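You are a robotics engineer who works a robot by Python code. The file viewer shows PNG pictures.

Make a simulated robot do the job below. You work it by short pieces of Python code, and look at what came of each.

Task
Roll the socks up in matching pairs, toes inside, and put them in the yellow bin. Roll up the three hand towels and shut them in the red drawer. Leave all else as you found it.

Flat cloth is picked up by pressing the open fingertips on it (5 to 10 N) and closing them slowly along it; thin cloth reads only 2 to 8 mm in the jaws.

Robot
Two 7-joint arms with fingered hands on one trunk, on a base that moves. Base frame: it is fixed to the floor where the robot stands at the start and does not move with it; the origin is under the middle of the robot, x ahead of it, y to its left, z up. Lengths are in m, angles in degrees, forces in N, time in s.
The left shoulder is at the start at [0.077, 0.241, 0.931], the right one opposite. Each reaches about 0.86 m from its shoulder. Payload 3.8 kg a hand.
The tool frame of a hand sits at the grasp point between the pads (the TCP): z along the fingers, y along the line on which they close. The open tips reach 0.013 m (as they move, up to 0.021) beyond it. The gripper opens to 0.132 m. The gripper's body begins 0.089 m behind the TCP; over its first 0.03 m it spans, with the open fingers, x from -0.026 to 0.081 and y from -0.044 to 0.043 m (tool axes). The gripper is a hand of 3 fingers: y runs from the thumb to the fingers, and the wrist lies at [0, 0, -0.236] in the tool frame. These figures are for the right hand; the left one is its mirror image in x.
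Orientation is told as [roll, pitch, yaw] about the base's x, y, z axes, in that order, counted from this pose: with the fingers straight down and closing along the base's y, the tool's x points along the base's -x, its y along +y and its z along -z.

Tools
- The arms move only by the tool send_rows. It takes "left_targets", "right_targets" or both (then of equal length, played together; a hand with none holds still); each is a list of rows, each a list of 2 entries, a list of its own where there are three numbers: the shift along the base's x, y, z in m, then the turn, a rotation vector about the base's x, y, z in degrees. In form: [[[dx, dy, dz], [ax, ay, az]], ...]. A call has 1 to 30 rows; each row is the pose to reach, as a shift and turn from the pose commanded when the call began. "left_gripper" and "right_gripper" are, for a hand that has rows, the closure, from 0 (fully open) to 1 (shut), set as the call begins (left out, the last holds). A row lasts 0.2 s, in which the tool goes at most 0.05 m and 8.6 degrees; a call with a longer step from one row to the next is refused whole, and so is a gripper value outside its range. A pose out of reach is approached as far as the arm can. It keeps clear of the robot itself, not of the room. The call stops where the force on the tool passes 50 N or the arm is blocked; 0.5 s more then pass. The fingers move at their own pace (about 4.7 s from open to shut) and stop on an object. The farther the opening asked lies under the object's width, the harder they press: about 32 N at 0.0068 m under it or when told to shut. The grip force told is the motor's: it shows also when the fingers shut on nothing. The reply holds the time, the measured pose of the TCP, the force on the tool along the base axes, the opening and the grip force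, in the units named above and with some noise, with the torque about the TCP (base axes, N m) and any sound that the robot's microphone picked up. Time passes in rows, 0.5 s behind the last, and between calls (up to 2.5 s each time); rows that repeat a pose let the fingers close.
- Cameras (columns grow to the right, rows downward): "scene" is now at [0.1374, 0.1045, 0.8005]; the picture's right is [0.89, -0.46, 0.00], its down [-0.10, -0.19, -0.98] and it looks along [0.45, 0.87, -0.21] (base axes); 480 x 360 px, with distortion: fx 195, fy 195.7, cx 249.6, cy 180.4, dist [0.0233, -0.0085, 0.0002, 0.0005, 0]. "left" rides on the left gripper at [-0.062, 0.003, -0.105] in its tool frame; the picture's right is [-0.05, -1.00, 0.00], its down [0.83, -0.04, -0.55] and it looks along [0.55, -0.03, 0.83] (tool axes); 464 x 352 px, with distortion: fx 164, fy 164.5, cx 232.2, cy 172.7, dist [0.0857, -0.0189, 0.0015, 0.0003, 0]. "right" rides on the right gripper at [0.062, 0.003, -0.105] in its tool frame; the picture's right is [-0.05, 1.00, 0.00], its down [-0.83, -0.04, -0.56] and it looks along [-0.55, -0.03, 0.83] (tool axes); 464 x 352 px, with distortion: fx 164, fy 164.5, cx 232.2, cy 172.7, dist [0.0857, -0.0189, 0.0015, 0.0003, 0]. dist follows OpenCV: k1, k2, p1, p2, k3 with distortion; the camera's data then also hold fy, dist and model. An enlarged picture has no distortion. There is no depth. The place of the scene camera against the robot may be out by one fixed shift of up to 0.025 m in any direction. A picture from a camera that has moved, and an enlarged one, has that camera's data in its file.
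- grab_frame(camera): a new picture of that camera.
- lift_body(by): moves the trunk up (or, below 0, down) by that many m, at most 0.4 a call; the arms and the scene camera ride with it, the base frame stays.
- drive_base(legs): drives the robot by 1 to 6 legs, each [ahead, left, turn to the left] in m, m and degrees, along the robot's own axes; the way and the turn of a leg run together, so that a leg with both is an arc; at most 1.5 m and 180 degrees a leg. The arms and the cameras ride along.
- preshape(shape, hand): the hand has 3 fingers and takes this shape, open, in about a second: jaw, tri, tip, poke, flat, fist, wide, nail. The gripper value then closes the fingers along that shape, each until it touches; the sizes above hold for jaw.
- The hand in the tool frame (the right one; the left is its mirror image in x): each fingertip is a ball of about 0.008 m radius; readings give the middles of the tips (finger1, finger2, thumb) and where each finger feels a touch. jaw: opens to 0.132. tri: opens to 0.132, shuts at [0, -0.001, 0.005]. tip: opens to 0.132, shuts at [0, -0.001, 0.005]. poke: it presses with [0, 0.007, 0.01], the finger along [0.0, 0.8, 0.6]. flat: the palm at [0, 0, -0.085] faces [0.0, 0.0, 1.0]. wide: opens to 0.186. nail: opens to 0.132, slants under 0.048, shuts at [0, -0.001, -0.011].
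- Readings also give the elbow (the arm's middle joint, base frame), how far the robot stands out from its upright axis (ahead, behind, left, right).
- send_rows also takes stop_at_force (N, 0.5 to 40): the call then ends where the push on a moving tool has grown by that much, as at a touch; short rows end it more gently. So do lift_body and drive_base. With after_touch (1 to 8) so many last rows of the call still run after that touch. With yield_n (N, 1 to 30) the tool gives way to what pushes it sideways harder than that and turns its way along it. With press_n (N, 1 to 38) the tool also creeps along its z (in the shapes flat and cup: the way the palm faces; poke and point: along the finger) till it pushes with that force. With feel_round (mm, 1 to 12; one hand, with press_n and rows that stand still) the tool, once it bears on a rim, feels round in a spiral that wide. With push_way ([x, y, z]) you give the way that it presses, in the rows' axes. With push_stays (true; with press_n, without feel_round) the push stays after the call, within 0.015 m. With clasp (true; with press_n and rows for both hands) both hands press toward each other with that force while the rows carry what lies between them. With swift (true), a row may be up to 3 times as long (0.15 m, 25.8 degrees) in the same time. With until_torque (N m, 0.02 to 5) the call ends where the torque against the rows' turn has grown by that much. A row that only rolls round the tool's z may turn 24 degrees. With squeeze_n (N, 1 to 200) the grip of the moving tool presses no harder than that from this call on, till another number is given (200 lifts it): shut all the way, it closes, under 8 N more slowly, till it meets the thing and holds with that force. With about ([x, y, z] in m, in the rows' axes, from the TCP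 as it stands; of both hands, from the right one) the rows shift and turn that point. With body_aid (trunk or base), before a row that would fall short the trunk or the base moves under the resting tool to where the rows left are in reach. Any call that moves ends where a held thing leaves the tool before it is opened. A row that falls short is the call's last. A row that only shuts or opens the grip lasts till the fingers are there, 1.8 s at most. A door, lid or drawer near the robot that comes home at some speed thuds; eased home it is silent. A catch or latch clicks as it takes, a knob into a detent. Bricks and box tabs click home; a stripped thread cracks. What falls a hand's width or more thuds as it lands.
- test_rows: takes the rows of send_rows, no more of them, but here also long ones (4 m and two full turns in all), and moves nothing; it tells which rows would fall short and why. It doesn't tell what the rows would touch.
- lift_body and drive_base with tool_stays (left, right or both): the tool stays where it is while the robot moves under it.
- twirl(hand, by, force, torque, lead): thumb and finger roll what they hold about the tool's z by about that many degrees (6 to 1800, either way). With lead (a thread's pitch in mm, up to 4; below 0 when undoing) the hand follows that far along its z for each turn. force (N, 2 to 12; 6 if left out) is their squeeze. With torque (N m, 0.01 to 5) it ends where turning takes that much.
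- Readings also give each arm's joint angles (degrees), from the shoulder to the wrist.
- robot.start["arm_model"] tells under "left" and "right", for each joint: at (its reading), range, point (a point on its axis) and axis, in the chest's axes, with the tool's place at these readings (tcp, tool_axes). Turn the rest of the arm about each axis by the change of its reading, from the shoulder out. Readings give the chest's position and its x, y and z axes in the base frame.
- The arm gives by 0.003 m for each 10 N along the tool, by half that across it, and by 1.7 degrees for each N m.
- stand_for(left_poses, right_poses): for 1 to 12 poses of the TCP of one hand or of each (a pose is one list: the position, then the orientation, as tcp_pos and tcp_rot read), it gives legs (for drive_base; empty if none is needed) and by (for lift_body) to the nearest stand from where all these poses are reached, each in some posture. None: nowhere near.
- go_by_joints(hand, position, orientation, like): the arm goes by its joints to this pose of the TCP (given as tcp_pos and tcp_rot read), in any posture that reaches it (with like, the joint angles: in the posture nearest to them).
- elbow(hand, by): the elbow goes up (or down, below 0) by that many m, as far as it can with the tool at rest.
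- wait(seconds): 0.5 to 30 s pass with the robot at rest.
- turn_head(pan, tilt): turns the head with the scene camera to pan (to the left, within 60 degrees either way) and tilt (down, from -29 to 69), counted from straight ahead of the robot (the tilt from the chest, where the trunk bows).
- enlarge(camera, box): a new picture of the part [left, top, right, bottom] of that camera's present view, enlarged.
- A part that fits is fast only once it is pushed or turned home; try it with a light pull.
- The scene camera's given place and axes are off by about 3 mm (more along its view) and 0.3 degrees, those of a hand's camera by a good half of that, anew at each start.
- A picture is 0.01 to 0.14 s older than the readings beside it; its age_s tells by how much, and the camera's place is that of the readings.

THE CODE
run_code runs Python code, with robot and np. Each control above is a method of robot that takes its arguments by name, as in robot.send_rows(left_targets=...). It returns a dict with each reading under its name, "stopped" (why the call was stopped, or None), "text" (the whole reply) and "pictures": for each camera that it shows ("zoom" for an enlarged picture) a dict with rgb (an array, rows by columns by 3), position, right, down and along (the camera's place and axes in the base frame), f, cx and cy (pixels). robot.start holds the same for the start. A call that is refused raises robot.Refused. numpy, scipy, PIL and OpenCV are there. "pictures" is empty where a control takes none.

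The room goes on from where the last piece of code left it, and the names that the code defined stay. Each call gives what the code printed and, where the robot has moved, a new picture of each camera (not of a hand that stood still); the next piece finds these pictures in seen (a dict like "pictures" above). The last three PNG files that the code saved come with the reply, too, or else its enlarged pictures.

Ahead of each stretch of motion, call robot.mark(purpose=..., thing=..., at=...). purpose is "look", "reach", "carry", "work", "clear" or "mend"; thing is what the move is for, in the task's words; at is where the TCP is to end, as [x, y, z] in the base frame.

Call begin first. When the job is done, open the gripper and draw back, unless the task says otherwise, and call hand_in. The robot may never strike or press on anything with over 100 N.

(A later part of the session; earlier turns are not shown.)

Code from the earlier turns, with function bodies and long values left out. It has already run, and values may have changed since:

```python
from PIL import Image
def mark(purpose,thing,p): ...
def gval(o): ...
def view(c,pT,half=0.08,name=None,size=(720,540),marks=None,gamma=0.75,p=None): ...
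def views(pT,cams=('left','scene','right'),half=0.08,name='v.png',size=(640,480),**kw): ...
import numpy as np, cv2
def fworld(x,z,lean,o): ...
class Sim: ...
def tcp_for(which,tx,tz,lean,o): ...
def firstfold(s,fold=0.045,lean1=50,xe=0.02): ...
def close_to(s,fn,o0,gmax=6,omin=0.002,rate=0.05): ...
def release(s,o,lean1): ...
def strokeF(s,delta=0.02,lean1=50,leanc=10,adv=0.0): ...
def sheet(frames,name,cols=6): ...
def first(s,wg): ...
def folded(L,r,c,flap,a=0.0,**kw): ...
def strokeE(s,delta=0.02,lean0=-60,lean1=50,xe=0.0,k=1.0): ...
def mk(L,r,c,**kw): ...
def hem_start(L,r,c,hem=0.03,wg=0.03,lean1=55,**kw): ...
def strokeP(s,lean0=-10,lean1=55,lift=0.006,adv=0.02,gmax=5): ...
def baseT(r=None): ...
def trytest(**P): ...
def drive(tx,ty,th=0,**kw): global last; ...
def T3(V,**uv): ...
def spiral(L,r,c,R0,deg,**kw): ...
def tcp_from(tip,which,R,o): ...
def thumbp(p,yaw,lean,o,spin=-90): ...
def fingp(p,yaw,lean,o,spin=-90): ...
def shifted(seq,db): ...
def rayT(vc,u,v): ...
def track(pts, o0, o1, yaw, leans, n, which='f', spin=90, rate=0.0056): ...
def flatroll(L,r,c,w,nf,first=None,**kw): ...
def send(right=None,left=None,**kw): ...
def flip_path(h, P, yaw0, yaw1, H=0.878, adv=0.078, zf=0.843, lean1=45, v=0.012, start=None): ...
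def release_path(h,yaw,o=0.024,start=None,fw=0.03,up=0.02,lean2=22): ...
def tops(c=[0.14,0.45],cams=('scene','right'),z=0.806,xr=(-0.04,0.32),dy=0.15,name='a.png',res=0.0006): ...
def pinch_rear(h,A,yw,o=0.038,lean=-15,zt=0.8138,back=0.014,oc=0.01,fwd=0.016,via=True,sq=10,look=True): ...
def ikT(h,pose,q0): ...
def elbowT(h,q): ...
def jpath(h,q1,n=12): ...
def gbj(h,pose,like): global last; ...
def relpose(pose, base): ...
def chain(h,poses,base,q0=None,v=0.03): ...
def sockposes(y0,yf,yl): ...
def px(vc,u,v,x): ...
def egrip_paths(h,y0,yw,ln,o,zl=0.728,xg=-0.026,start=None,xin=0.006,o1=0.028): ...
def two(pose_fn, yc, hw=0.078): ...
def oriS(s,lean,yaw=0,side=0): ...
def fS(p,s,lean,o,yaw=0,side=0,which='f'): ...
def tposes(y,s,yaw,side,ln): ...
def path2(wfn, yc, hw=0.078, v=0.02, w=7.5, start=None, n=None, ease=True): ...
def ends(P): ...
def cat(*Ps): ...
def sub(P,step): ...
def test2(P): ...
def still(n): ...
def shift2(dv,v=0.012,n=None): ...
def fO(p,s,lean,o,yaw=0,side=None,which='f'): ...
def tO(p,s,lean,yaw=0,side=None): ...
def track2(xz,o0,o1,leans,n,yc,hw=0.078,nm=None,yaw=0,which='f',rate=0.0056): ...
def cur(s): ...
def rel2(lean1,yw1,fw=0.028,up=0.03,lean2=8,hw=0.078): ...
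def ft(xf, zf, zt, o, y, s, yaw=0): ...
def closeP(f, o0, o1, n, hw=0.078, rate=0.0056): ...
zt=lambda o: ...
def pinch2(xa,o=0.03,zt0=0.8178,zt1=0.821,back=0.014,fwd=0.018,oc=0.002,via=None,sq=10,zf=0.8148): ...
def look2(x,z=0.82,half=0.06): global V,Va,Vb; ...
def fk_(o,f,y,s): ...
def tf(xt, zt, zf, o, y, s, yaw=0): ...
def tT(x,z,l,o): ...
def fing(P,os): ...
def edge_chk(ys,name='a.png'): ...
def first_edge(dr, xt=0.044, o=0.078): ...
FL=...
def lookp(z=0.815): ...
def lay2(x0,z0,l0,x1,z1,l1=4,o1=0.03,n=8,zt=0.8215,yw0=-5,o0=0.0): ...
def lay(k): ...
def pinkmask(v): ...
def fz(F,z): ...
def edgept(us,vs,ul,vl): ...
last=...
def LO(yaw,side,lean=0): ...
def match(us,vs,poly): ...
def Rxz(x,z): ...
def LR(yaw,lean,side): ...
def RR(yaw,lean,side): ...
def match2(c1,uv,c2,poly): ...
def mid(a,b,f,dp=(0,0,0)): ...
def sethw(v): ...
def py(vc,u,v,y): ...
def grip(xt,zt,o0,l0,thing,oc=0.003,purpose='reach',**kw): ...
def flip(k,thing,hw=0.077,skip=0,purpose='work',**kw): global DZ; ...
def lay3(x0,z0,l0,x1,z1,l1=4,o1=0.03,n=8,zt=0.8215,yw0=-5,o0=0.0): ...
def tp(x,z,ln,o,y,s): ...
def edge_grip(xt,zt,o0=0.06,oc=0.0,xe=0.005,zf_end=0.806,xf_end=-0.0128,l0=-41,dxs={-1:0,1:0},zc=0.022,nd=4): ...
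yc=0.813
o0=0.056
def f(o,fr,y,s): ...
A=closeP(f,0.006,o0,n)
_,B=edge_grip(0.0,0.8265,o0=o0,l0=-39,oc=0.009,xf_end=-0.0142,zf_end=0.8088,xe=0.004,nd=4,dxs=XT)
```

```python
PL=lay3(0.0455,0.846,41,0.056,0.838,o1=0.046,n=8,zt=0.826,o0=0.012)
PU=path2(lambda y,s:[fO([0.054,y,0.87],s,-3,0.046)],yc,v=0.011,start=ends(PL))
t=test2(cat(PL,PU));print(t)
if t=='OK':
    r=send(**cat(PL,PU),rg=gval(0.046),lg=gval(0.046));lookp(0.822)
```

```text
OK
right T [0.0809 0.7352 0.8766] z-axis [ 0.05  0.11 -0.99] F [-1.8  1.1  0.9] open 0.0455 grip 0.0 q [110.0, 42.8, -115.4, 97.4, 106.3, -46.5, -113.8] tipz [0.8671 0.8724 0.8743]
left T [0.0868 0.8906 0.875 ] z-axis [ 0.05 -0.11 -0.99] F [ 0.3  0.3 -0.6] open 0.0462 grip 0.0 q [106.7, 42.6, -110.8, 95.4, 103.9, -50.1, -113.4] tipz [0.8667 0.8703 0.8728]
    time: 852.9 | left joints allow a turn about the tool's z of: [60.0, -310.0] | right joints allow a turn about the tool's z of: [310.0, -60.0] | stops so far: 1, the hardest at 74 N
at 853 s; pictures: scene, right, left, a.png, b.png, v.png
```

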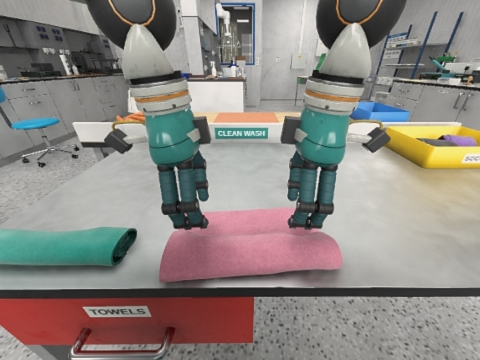

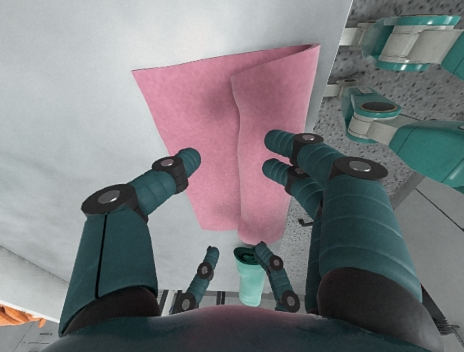

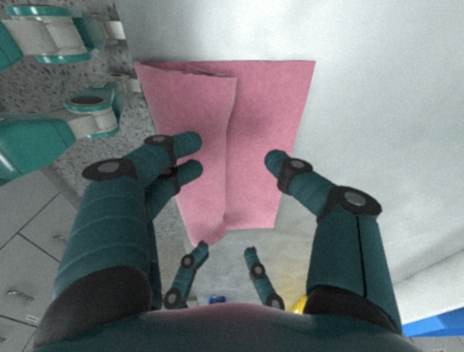

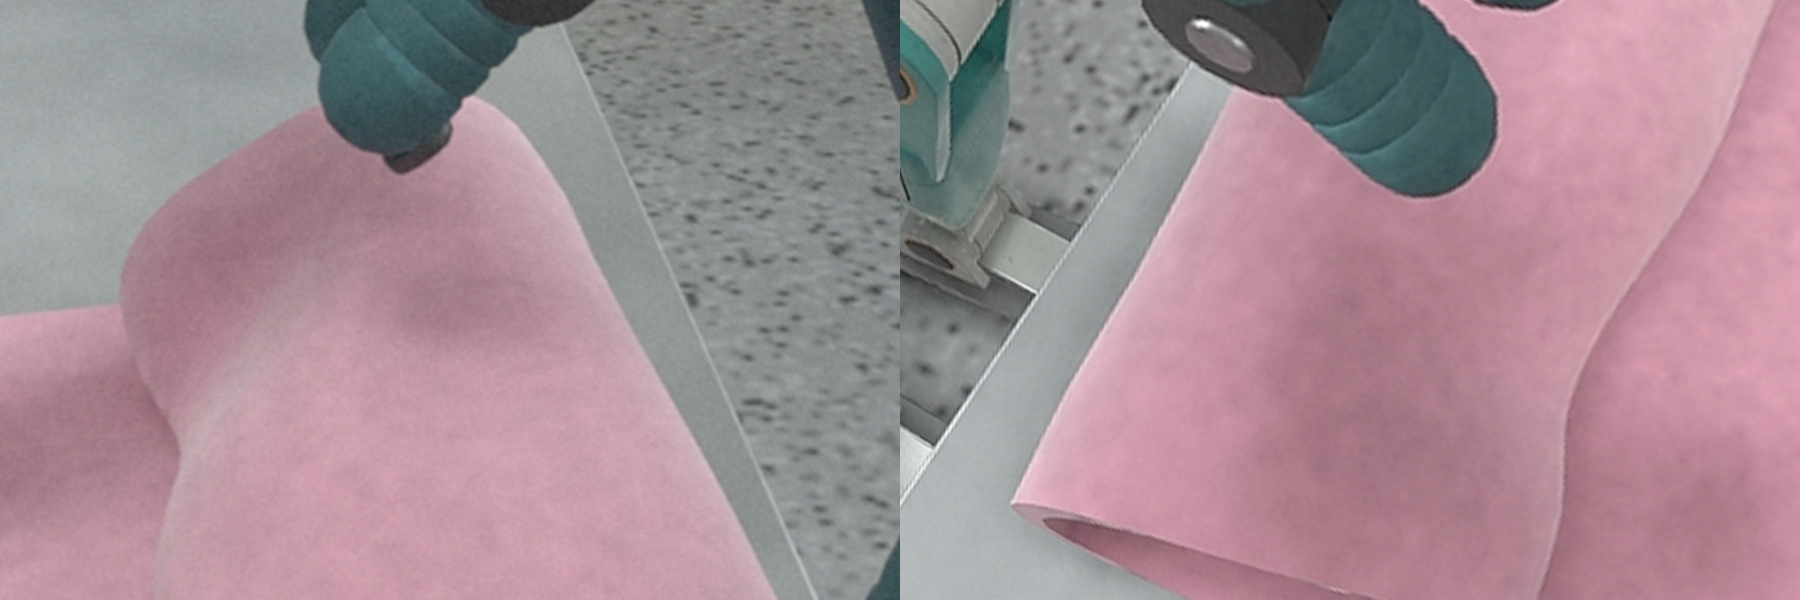

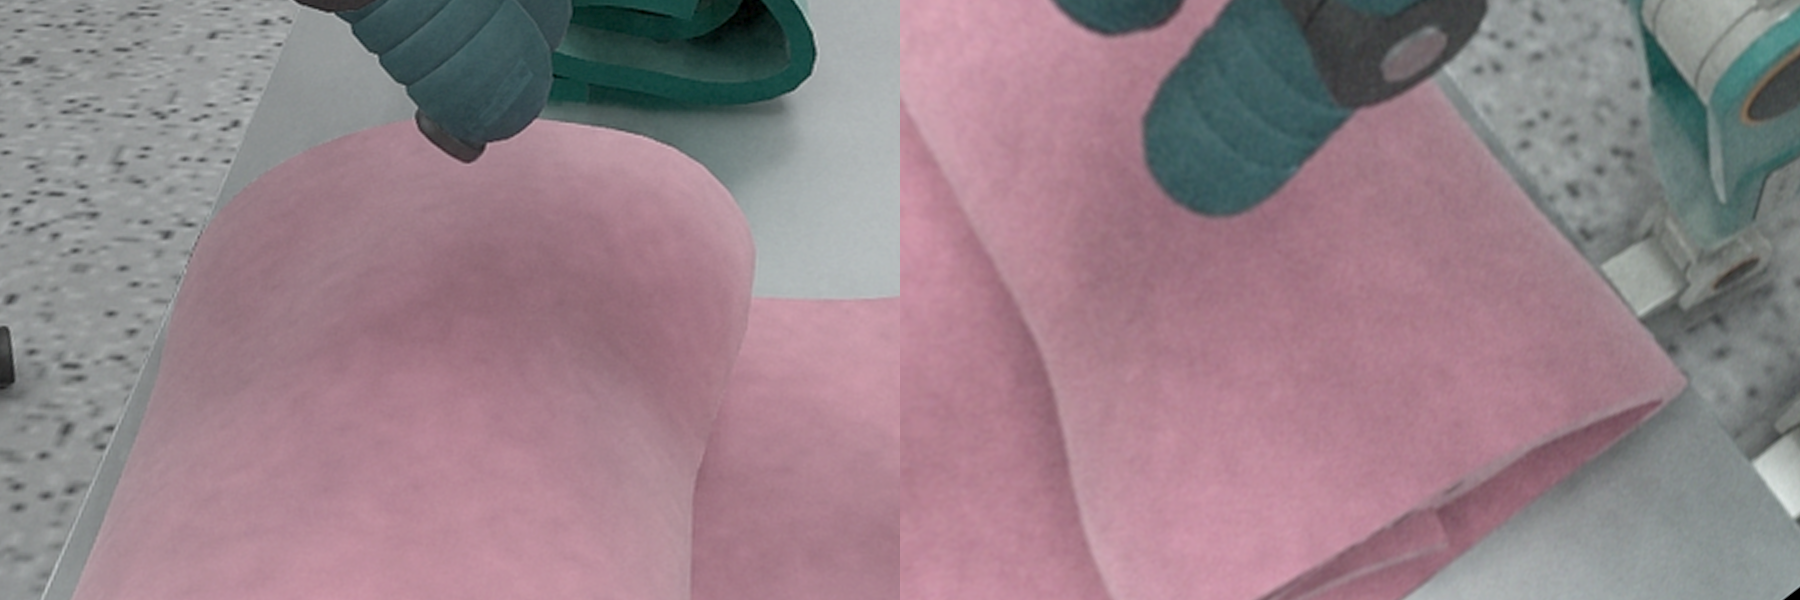

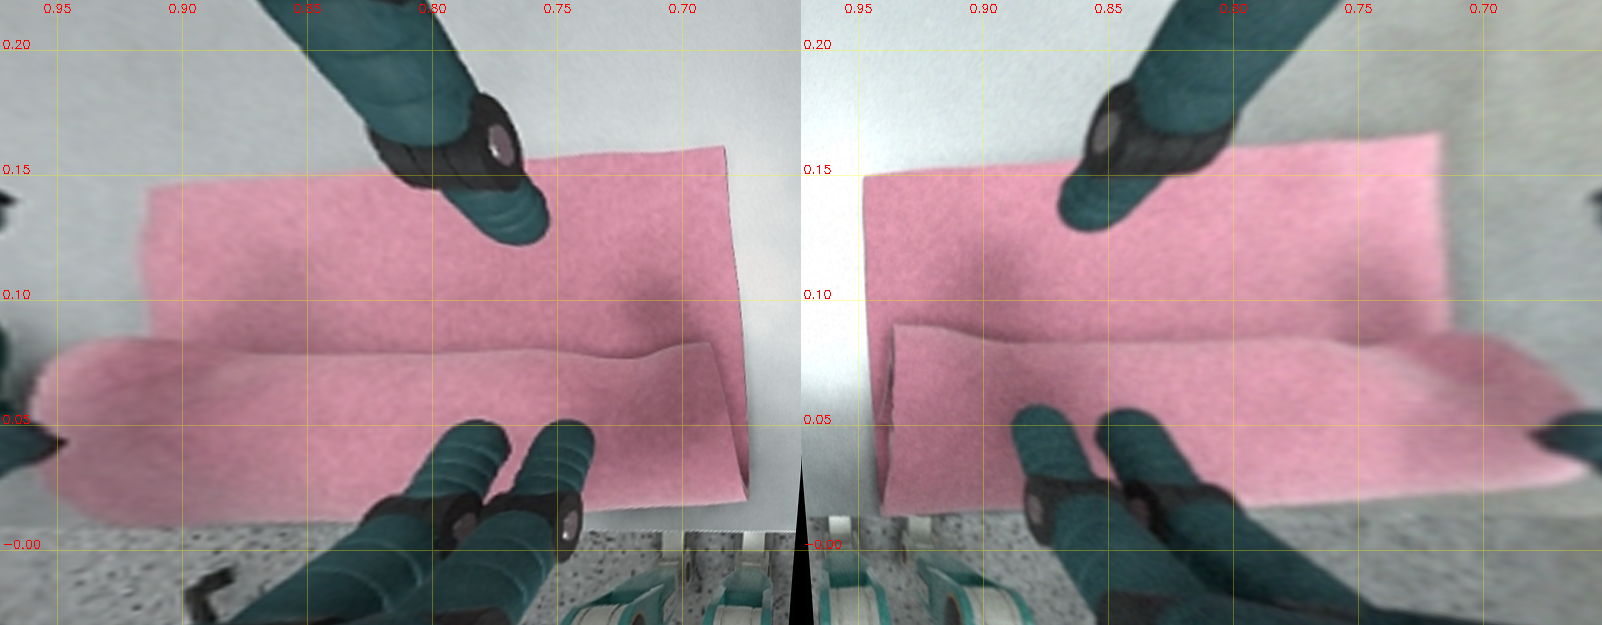

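```python
yc=0.812
r=grip(0.058,0.8295,0.078,-33,'pink hand towel',oc=0.009,xf_end=-0.0142,zf_end=0.8092,xe=0.005,zc=0.034,nd=6,dxs={-1:0.001,1:-0.002})
```

```text
finger x at touchdown [-0.0239 -0.021  -0.0197 -0.027  -0.024  -0.0227]
press [-1.6, 0.1, 0.9] [0.1, 0.1, 0.0]
right T [-0.0125  0.7341  0.8224] z-axis [ 0.76  0.11 -0.64] F [-1.3  0.9  0.1] open 0.0156 grip 6.5 q [92.9, 29.3, -126.3, 132.5, 9.5, -91.4, -34.0] tipz [0.81   0.8106 0.8326]
left T [-0.0071  0.8893  0.8204] z-axis [ 0.76 -0.11 -0.64] F [ 0.2 -0.5 -0.3] open 0.0166 grip 6.2 q [92.6, 28.6, -124.8, 130.8, 10.7, -90.6, -35.1] tipz [0.8078 0.8105 0.8309]
    time: 859.2 | left joints allow a turn about the tool's z of: [170.0, -330.0] | right joints allow a turn about the tool's z of: [330.0, -170.0] | stops so far: 1, the hardest at 74 N
at 859 s; pictures: scene, right, left, v.png, a.png, b.png
```

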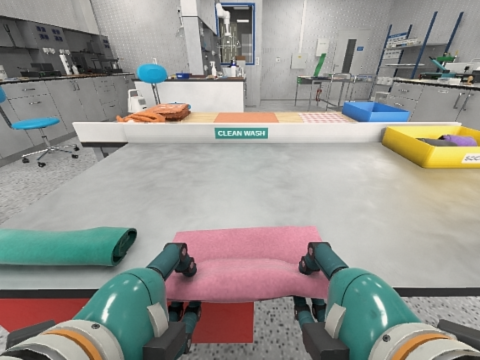

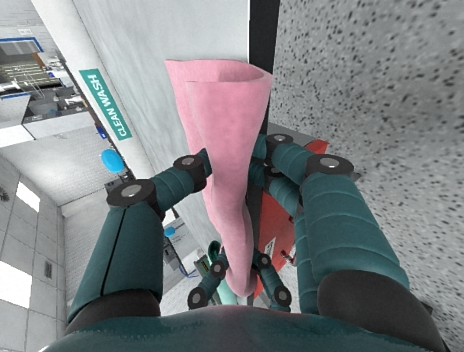

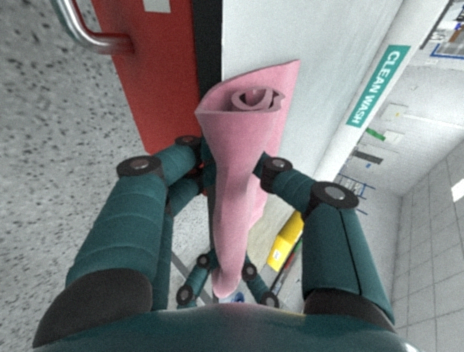

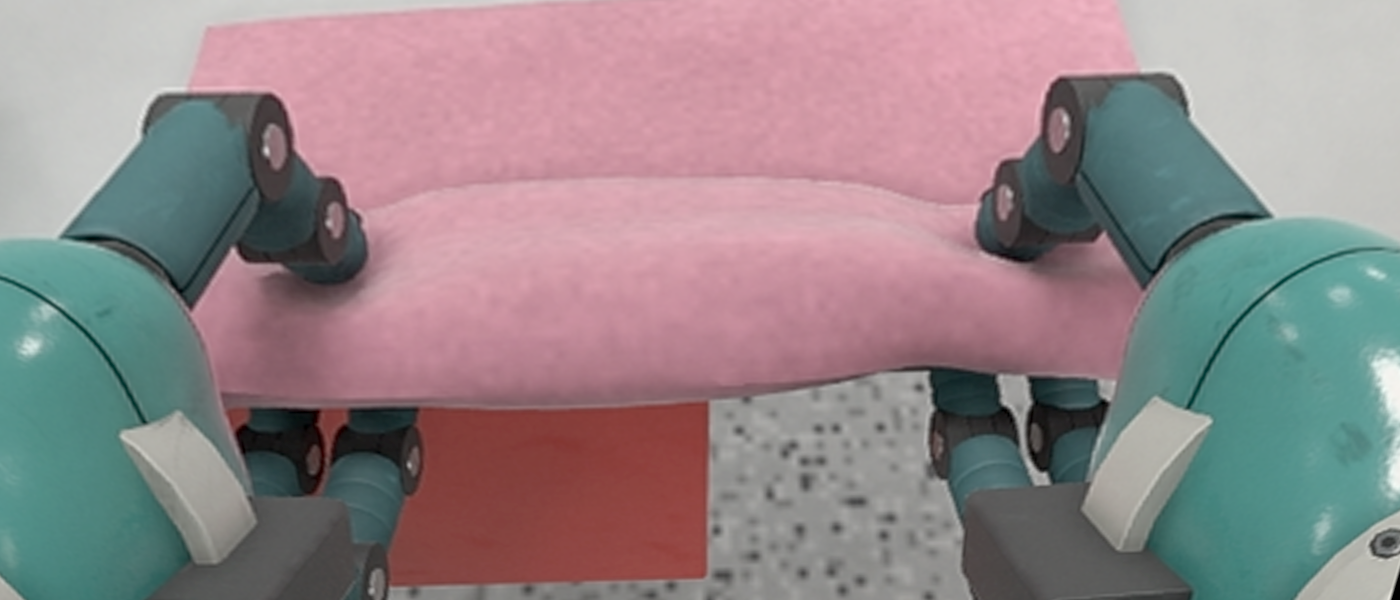

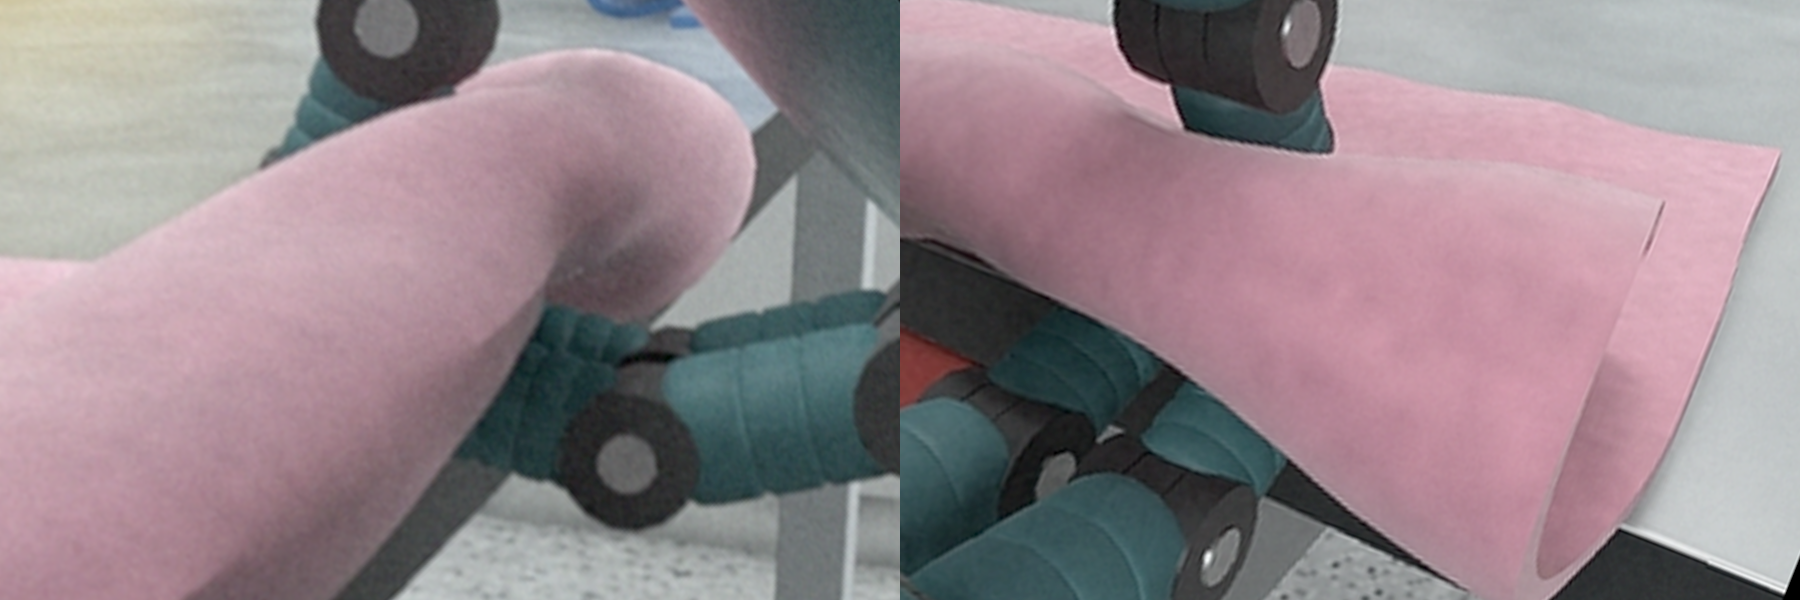

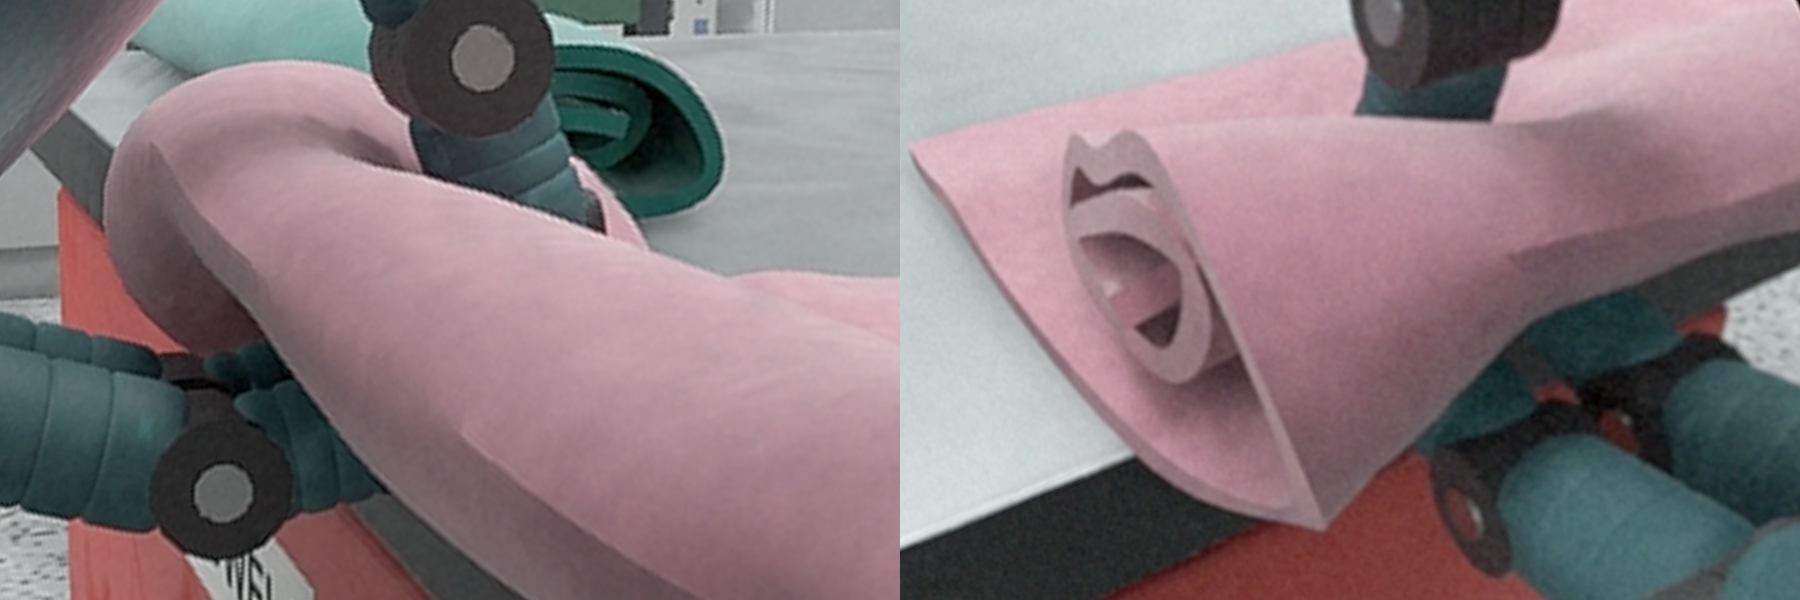

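```python
FL['6']=dict(w=[(-0.005,0.836,-38,0),(0.011,0.848,-10,0),(0.031,0.851,17,-2),(0.049,0.847,35,-4),(0.06,0.842,42,-5)],zt=0.827)
r=flip('6','pink hand towel');look2(0.06,0.83,0.06)
```

```text
raise {-1: np.float64(0.0001271450297148924), 1: 0}
right T [0.0556 0.7343 0.8423] z-axis [-0.66  0.16 -0.74] F [-1.8  1.9  1. ] open 0.0154 grip 6.7 q [89.2, 21.0, -106.1, 37.4, 141.8, -96.5, -147.7] tipz [0.8472 0.8488 0.8306]
left T [0.0618 0.8891 0.841 ] z-axis [-0.65 -0.16 -0.74] F [-0.2 -0.4 -0.8] open 0.0136 grip 6.8 q [87.9, 17.8, -103.1, 31.4, 139.1, -99.1, -148.2] tipz [0.8438 0.8465 0.8282]
    time: 862.4 | left joints allow a turn about the tool's z of: [20.0, -320.0] | right joints allow a turn about the tool's z of: [320.0, -30.0] | stops so far: 1, the hardest at 74 N
at 862 s; pictures: scene, right, left, v.png, a.png, b.png
```

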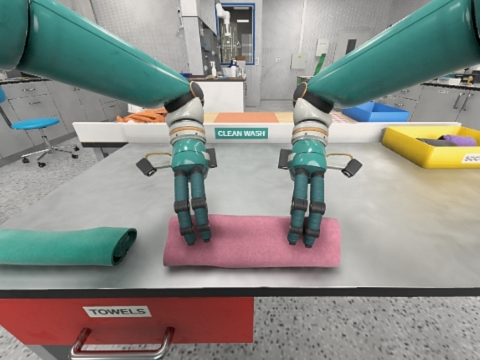

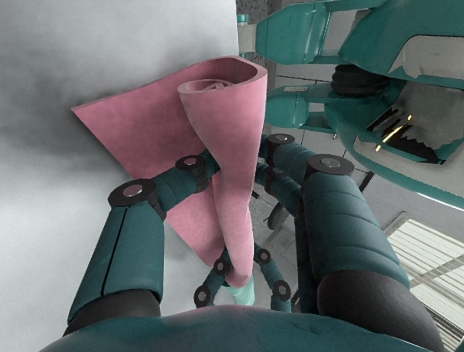

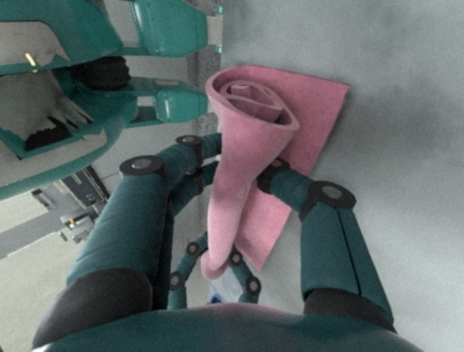

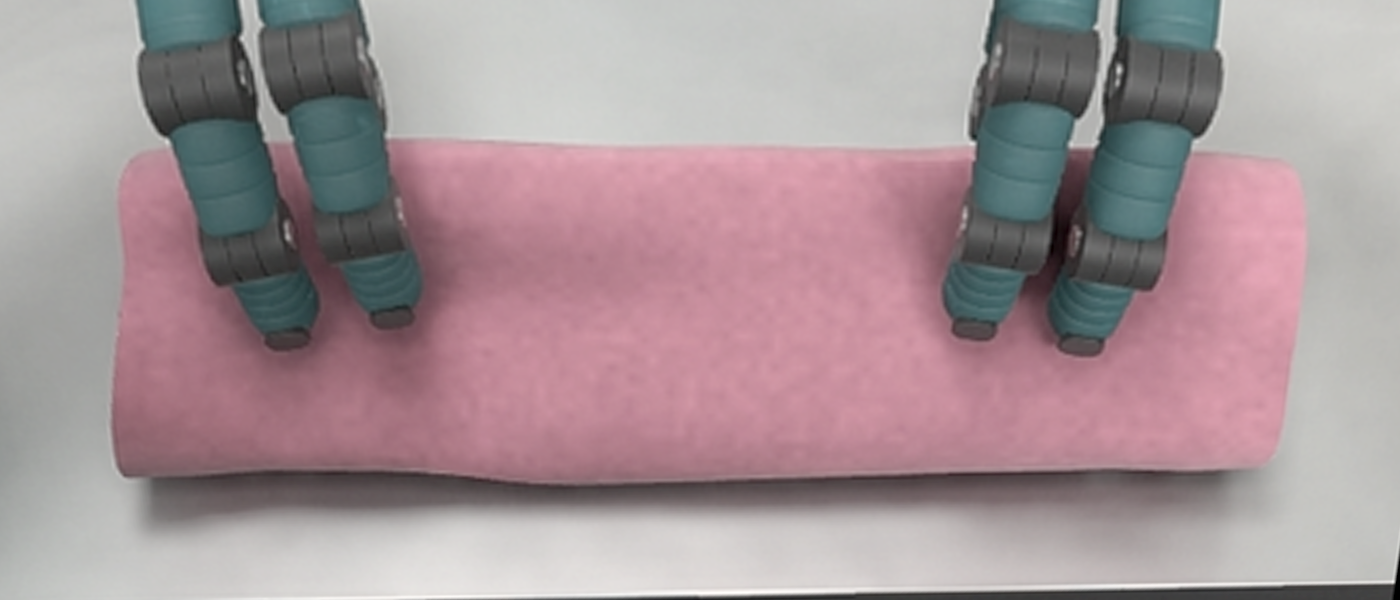

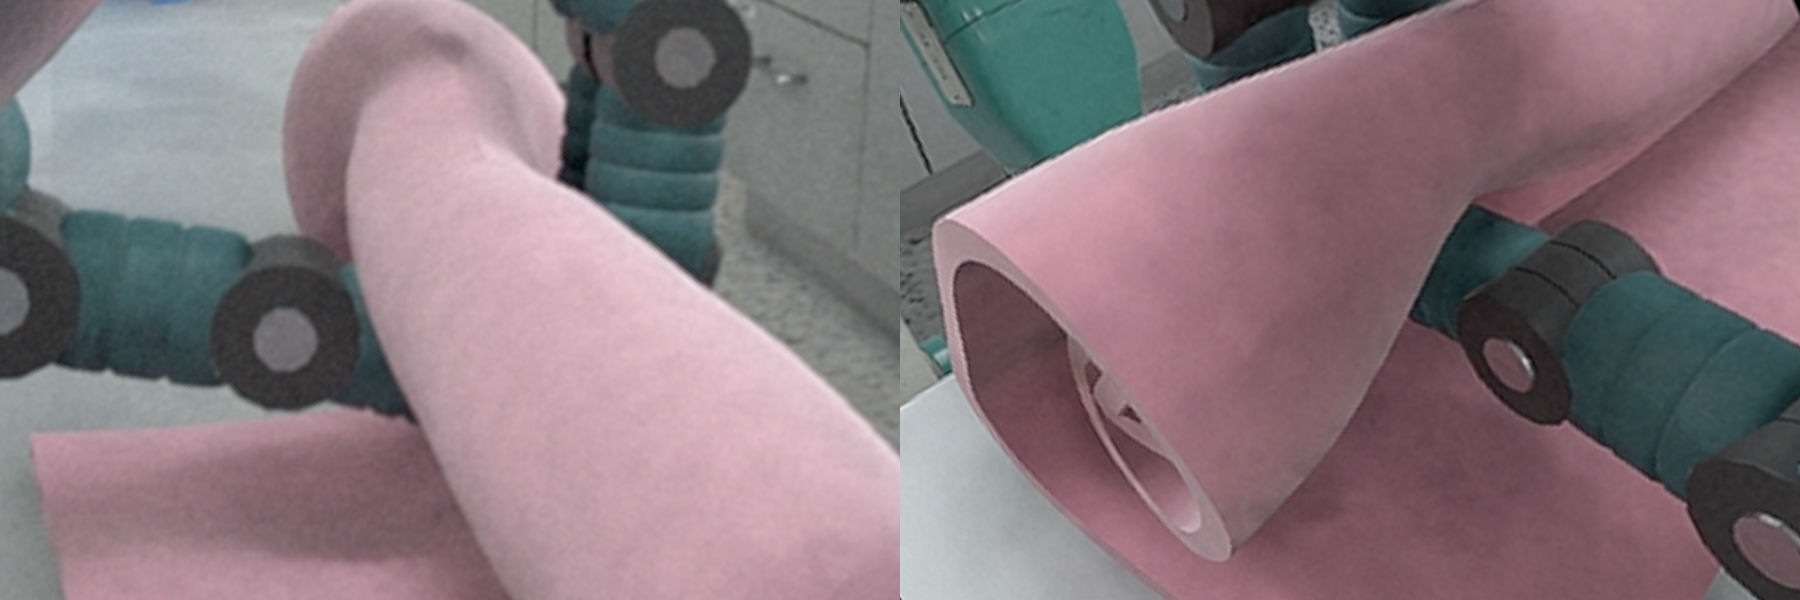

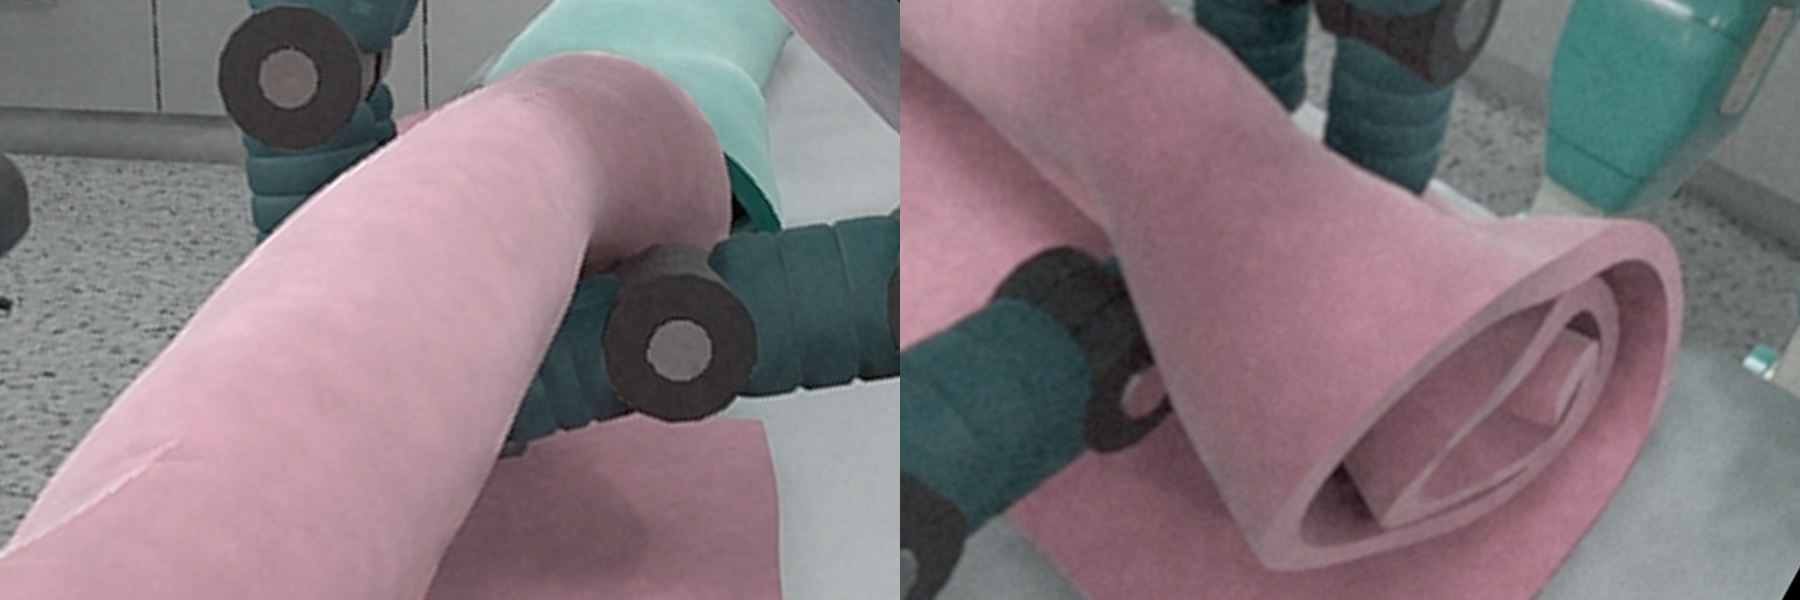

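```python
PL=lay3(0.0485,0.8455,42,0.071,0.841,o1=0.052,n=9,zt=0.825,o0=0.015)
t=test2(PL);print(t)
if t=='OK':
    r=send(**PL,rg=gval(0.052),lg=gval(0.052));lookp(0.822)
```

```text
OK
right T [0.1013 0.7342 0.8435] z-axis [-0.07  0.1  -0.99] F [-2.1  0.9  1. ] open 0.0524 grip 0.1 q [101.9, 38.1, -110.9, 82.2, 114.9, -54.1, -127.2] tipz [0.8394 0.8413 0.8364]
left T [0.1075 0.8898 0.8419] z-axis [-0.07 -0.11 -0.99] F [-0.3  0.4 -1. ] open 0.0522 grip 0.0 q [100.0, 37.1, -107.8, 80.0, 112.9, -56.2, -126.5] tipz [0.8384 0.8412 0.8359]
    time: 864.7 | left joints allow a turn about the tool's z of: [50.0, -320.0] | right joints allow a turn about the tool's z of: [320.0, -50.0] | stops so far: 1, the hardest at 74 N
at 865 s; pictures: scene, right, left, a.png, b.png, v.png
```

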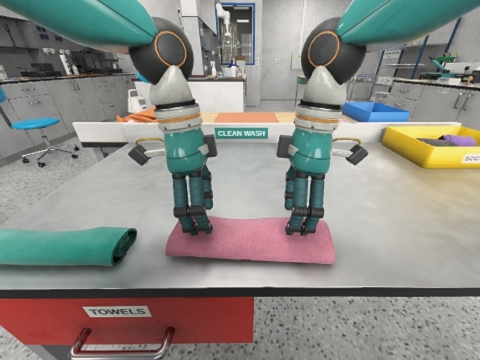

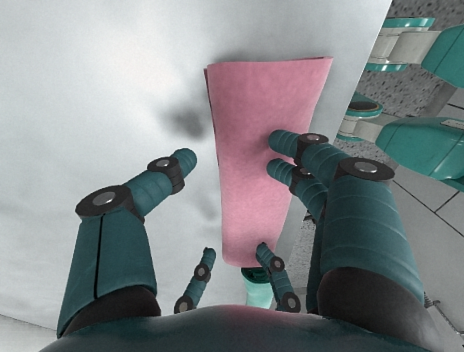

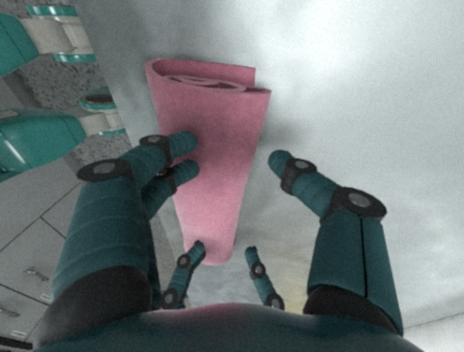

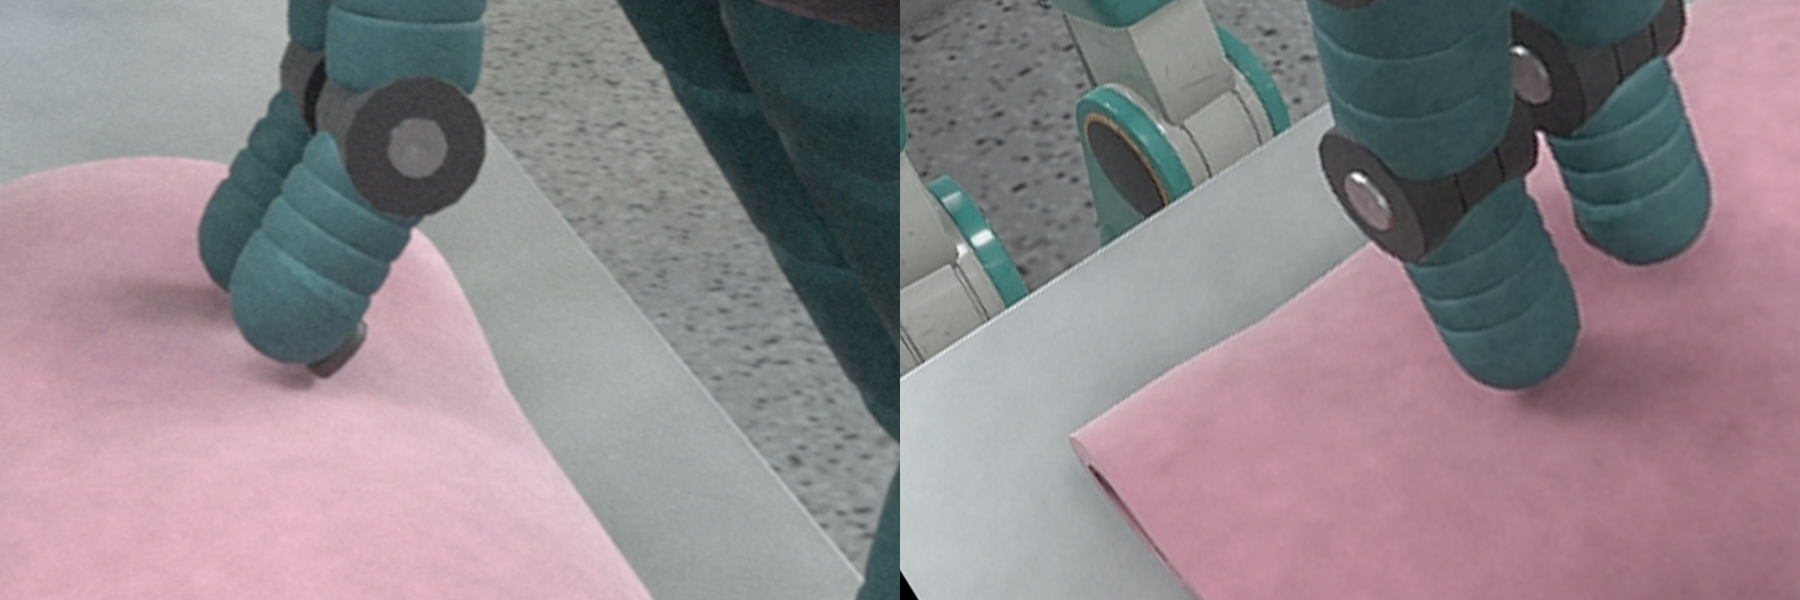

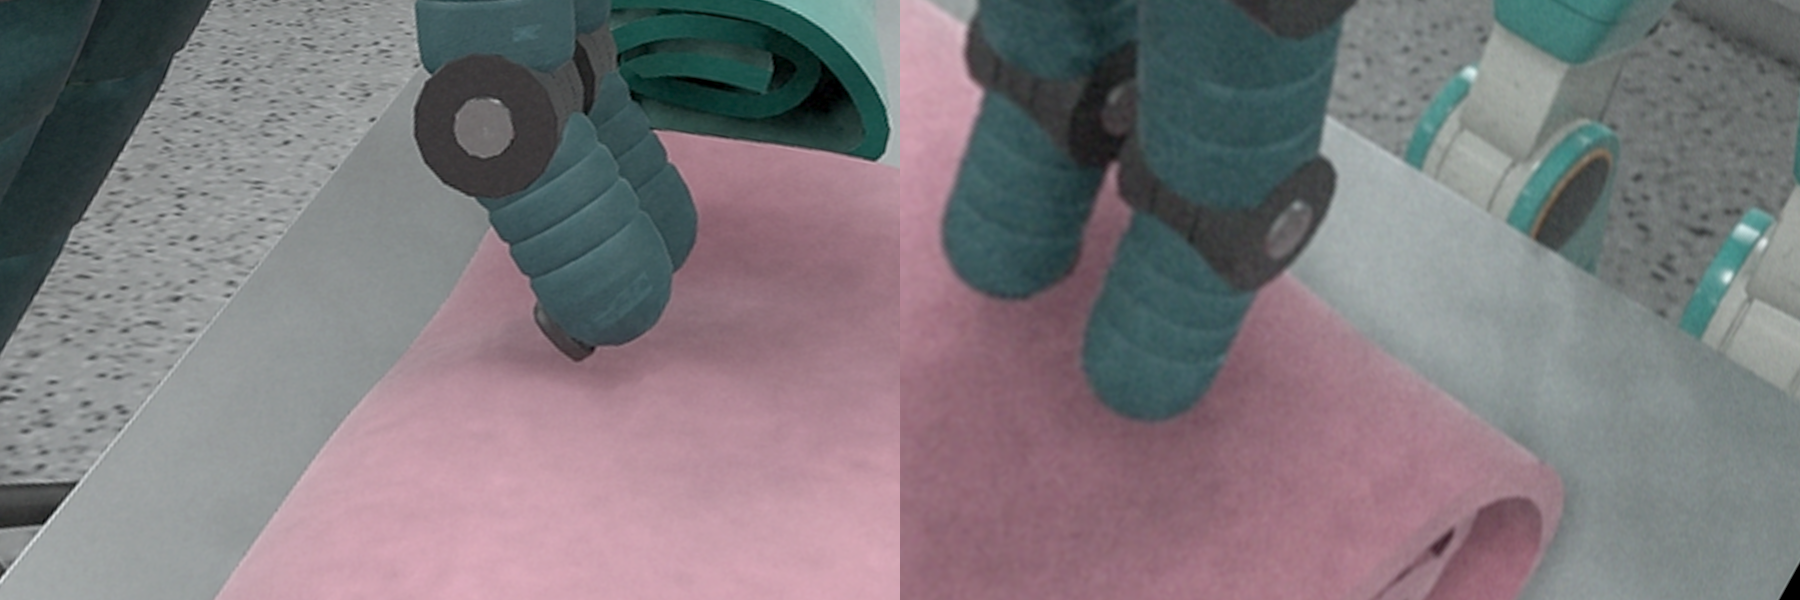

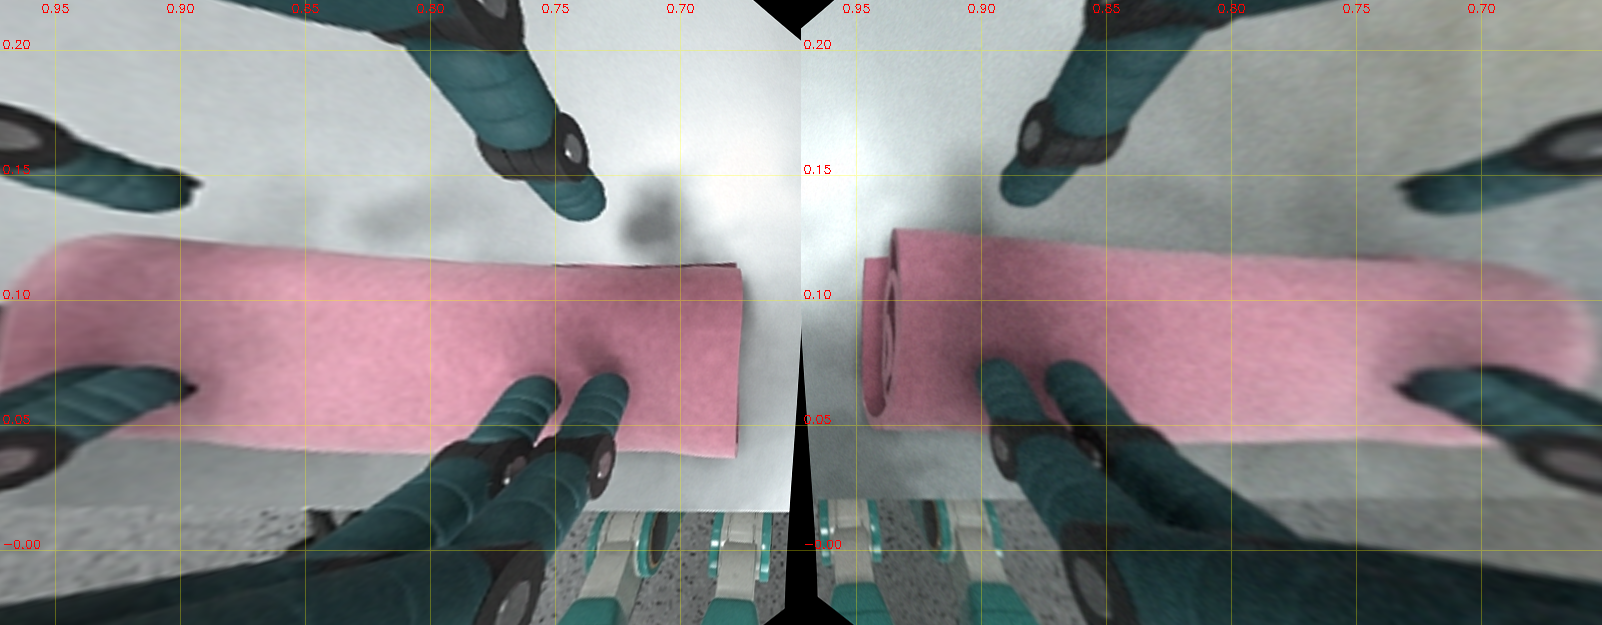

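```python
qR=last['right_joint angles'];qL=last['left_joint angles']
# reach table: x ahead of base of the TCP, y offset of the right hand (+ = toward the left), z=0.82
b=baseT()[0]
for ln in (-6,-12,-18):
    row=[]
    for dy in (-0.24,-0.16,-0.08,0.0,0.09):
        best=None
        for xr in np.arange(0.54,0.74,0.01):
            p=(np.array([b[0]+xr,b[1]+dy,0.82]),oriS(-1,ln,0,6))
            q,e=ikT('right',p,np.array(qR,float))
            if e<0.0008 and q[3]>12: best=xr
        row.append(None if best is None else round(float(best),2))
    print(ln,row)
a=view('right',[-0.3,0.82,0.6],0.35,size=(950,950));c=view('left',[-0.3,0.82,0.6],0.35,size=(950,950))
Image.fromarray(np.hstack([a['img'],c['img']])).save('a.png');V={'right':a,'left':c}
```

```text
-6 [0.65, 0.65, 0.64, 0.62, 0.57]
-12 [0.67, 0.68, 0.66, 0.64, 0.6]
-18 [0.69, 0.7, 0.69, 0.66, 0.62]
at 865 s; pictures: a.png
```

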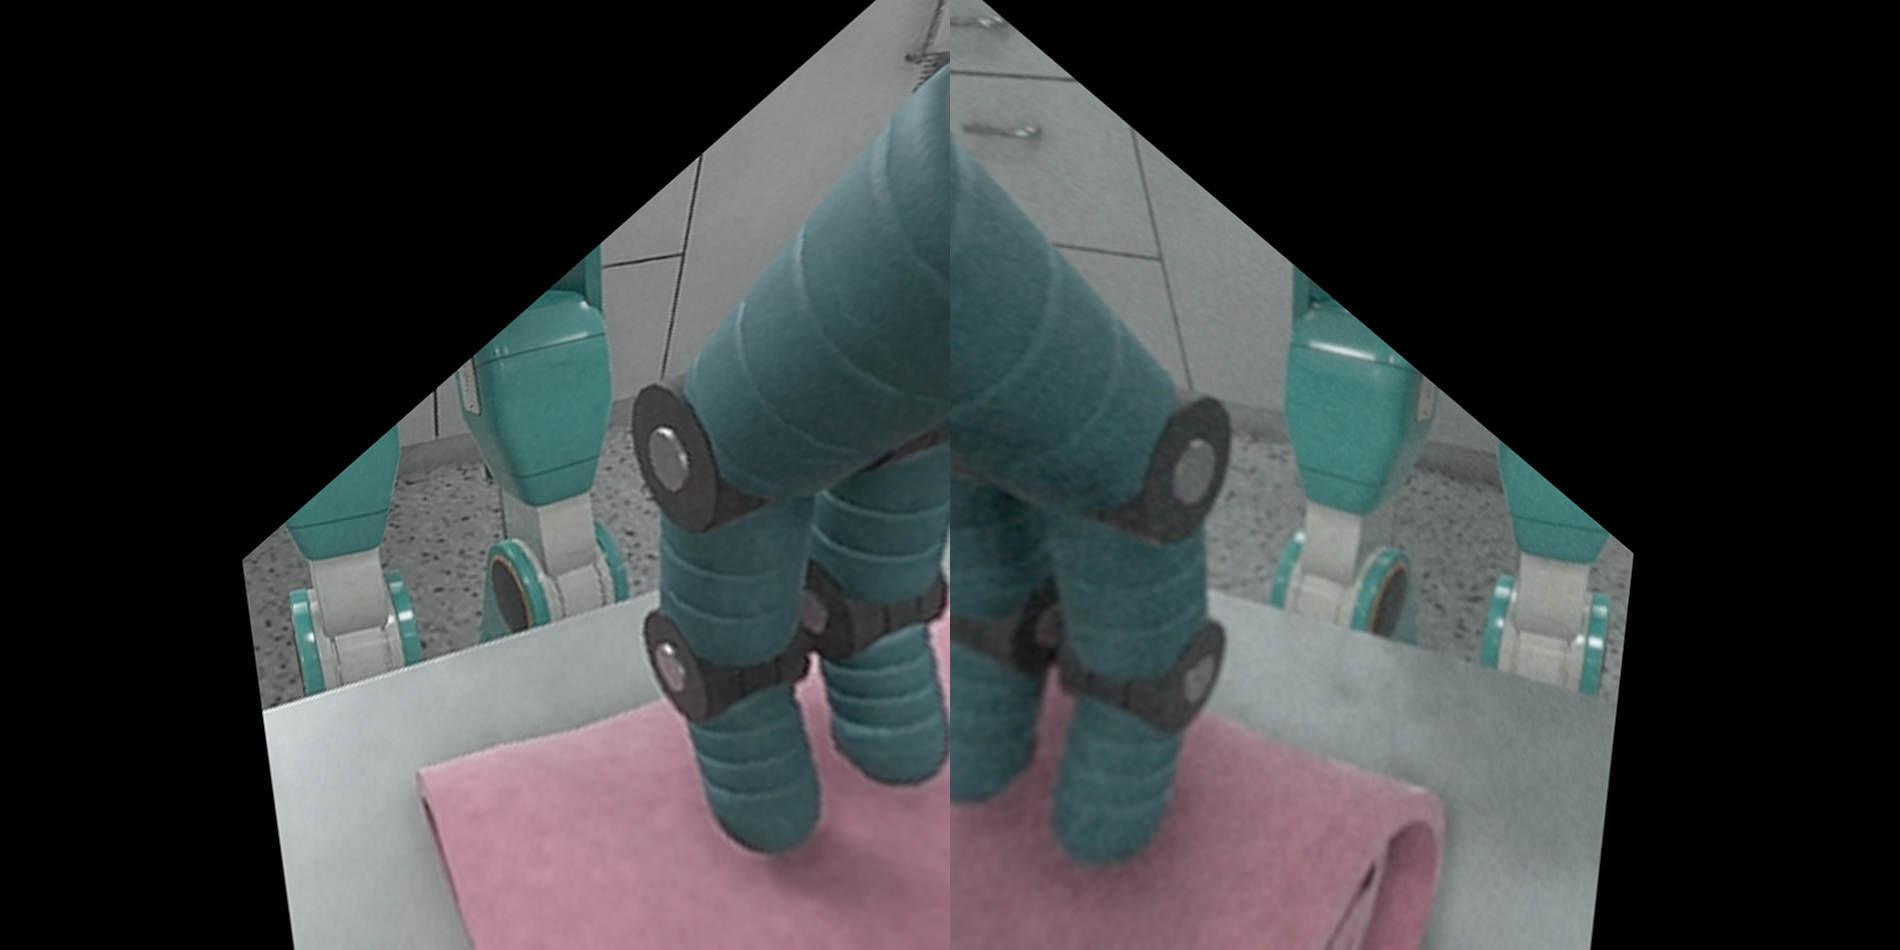

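```python
PU=path2(lambda y,s:[fO([0.068,y,0.868],s,0,0.052),tO([0.095,y+s*0.01,0.905],s,-14)],yc,v=0.014)
print(test2(PU))
mark('clear','pink hand towel',PU['right'][-1][0])
r=send(**PU,quiet=True)
lookp(0.822)
Image.open('v.png').save('pink_top.png')
mark('reach','red drawer',[-0.035,1.009,0.695])
r=drive(-0.55,0.80)
last=robot.turn_head(pan=12,tilt=48)
V=views([-0.037,1.009,0.70],('scene','left','right'),half=0.12,name='a.png',size=(660,600))
print(last['stands out'])
```

```text
OK
base [-0.543  0.797  0.   ] 0.0 None
[0.54, 0.28, 0.4, 0.39]
at 870 s; pictures: scene, right, left, v.png, pink_top.png, a.png
```

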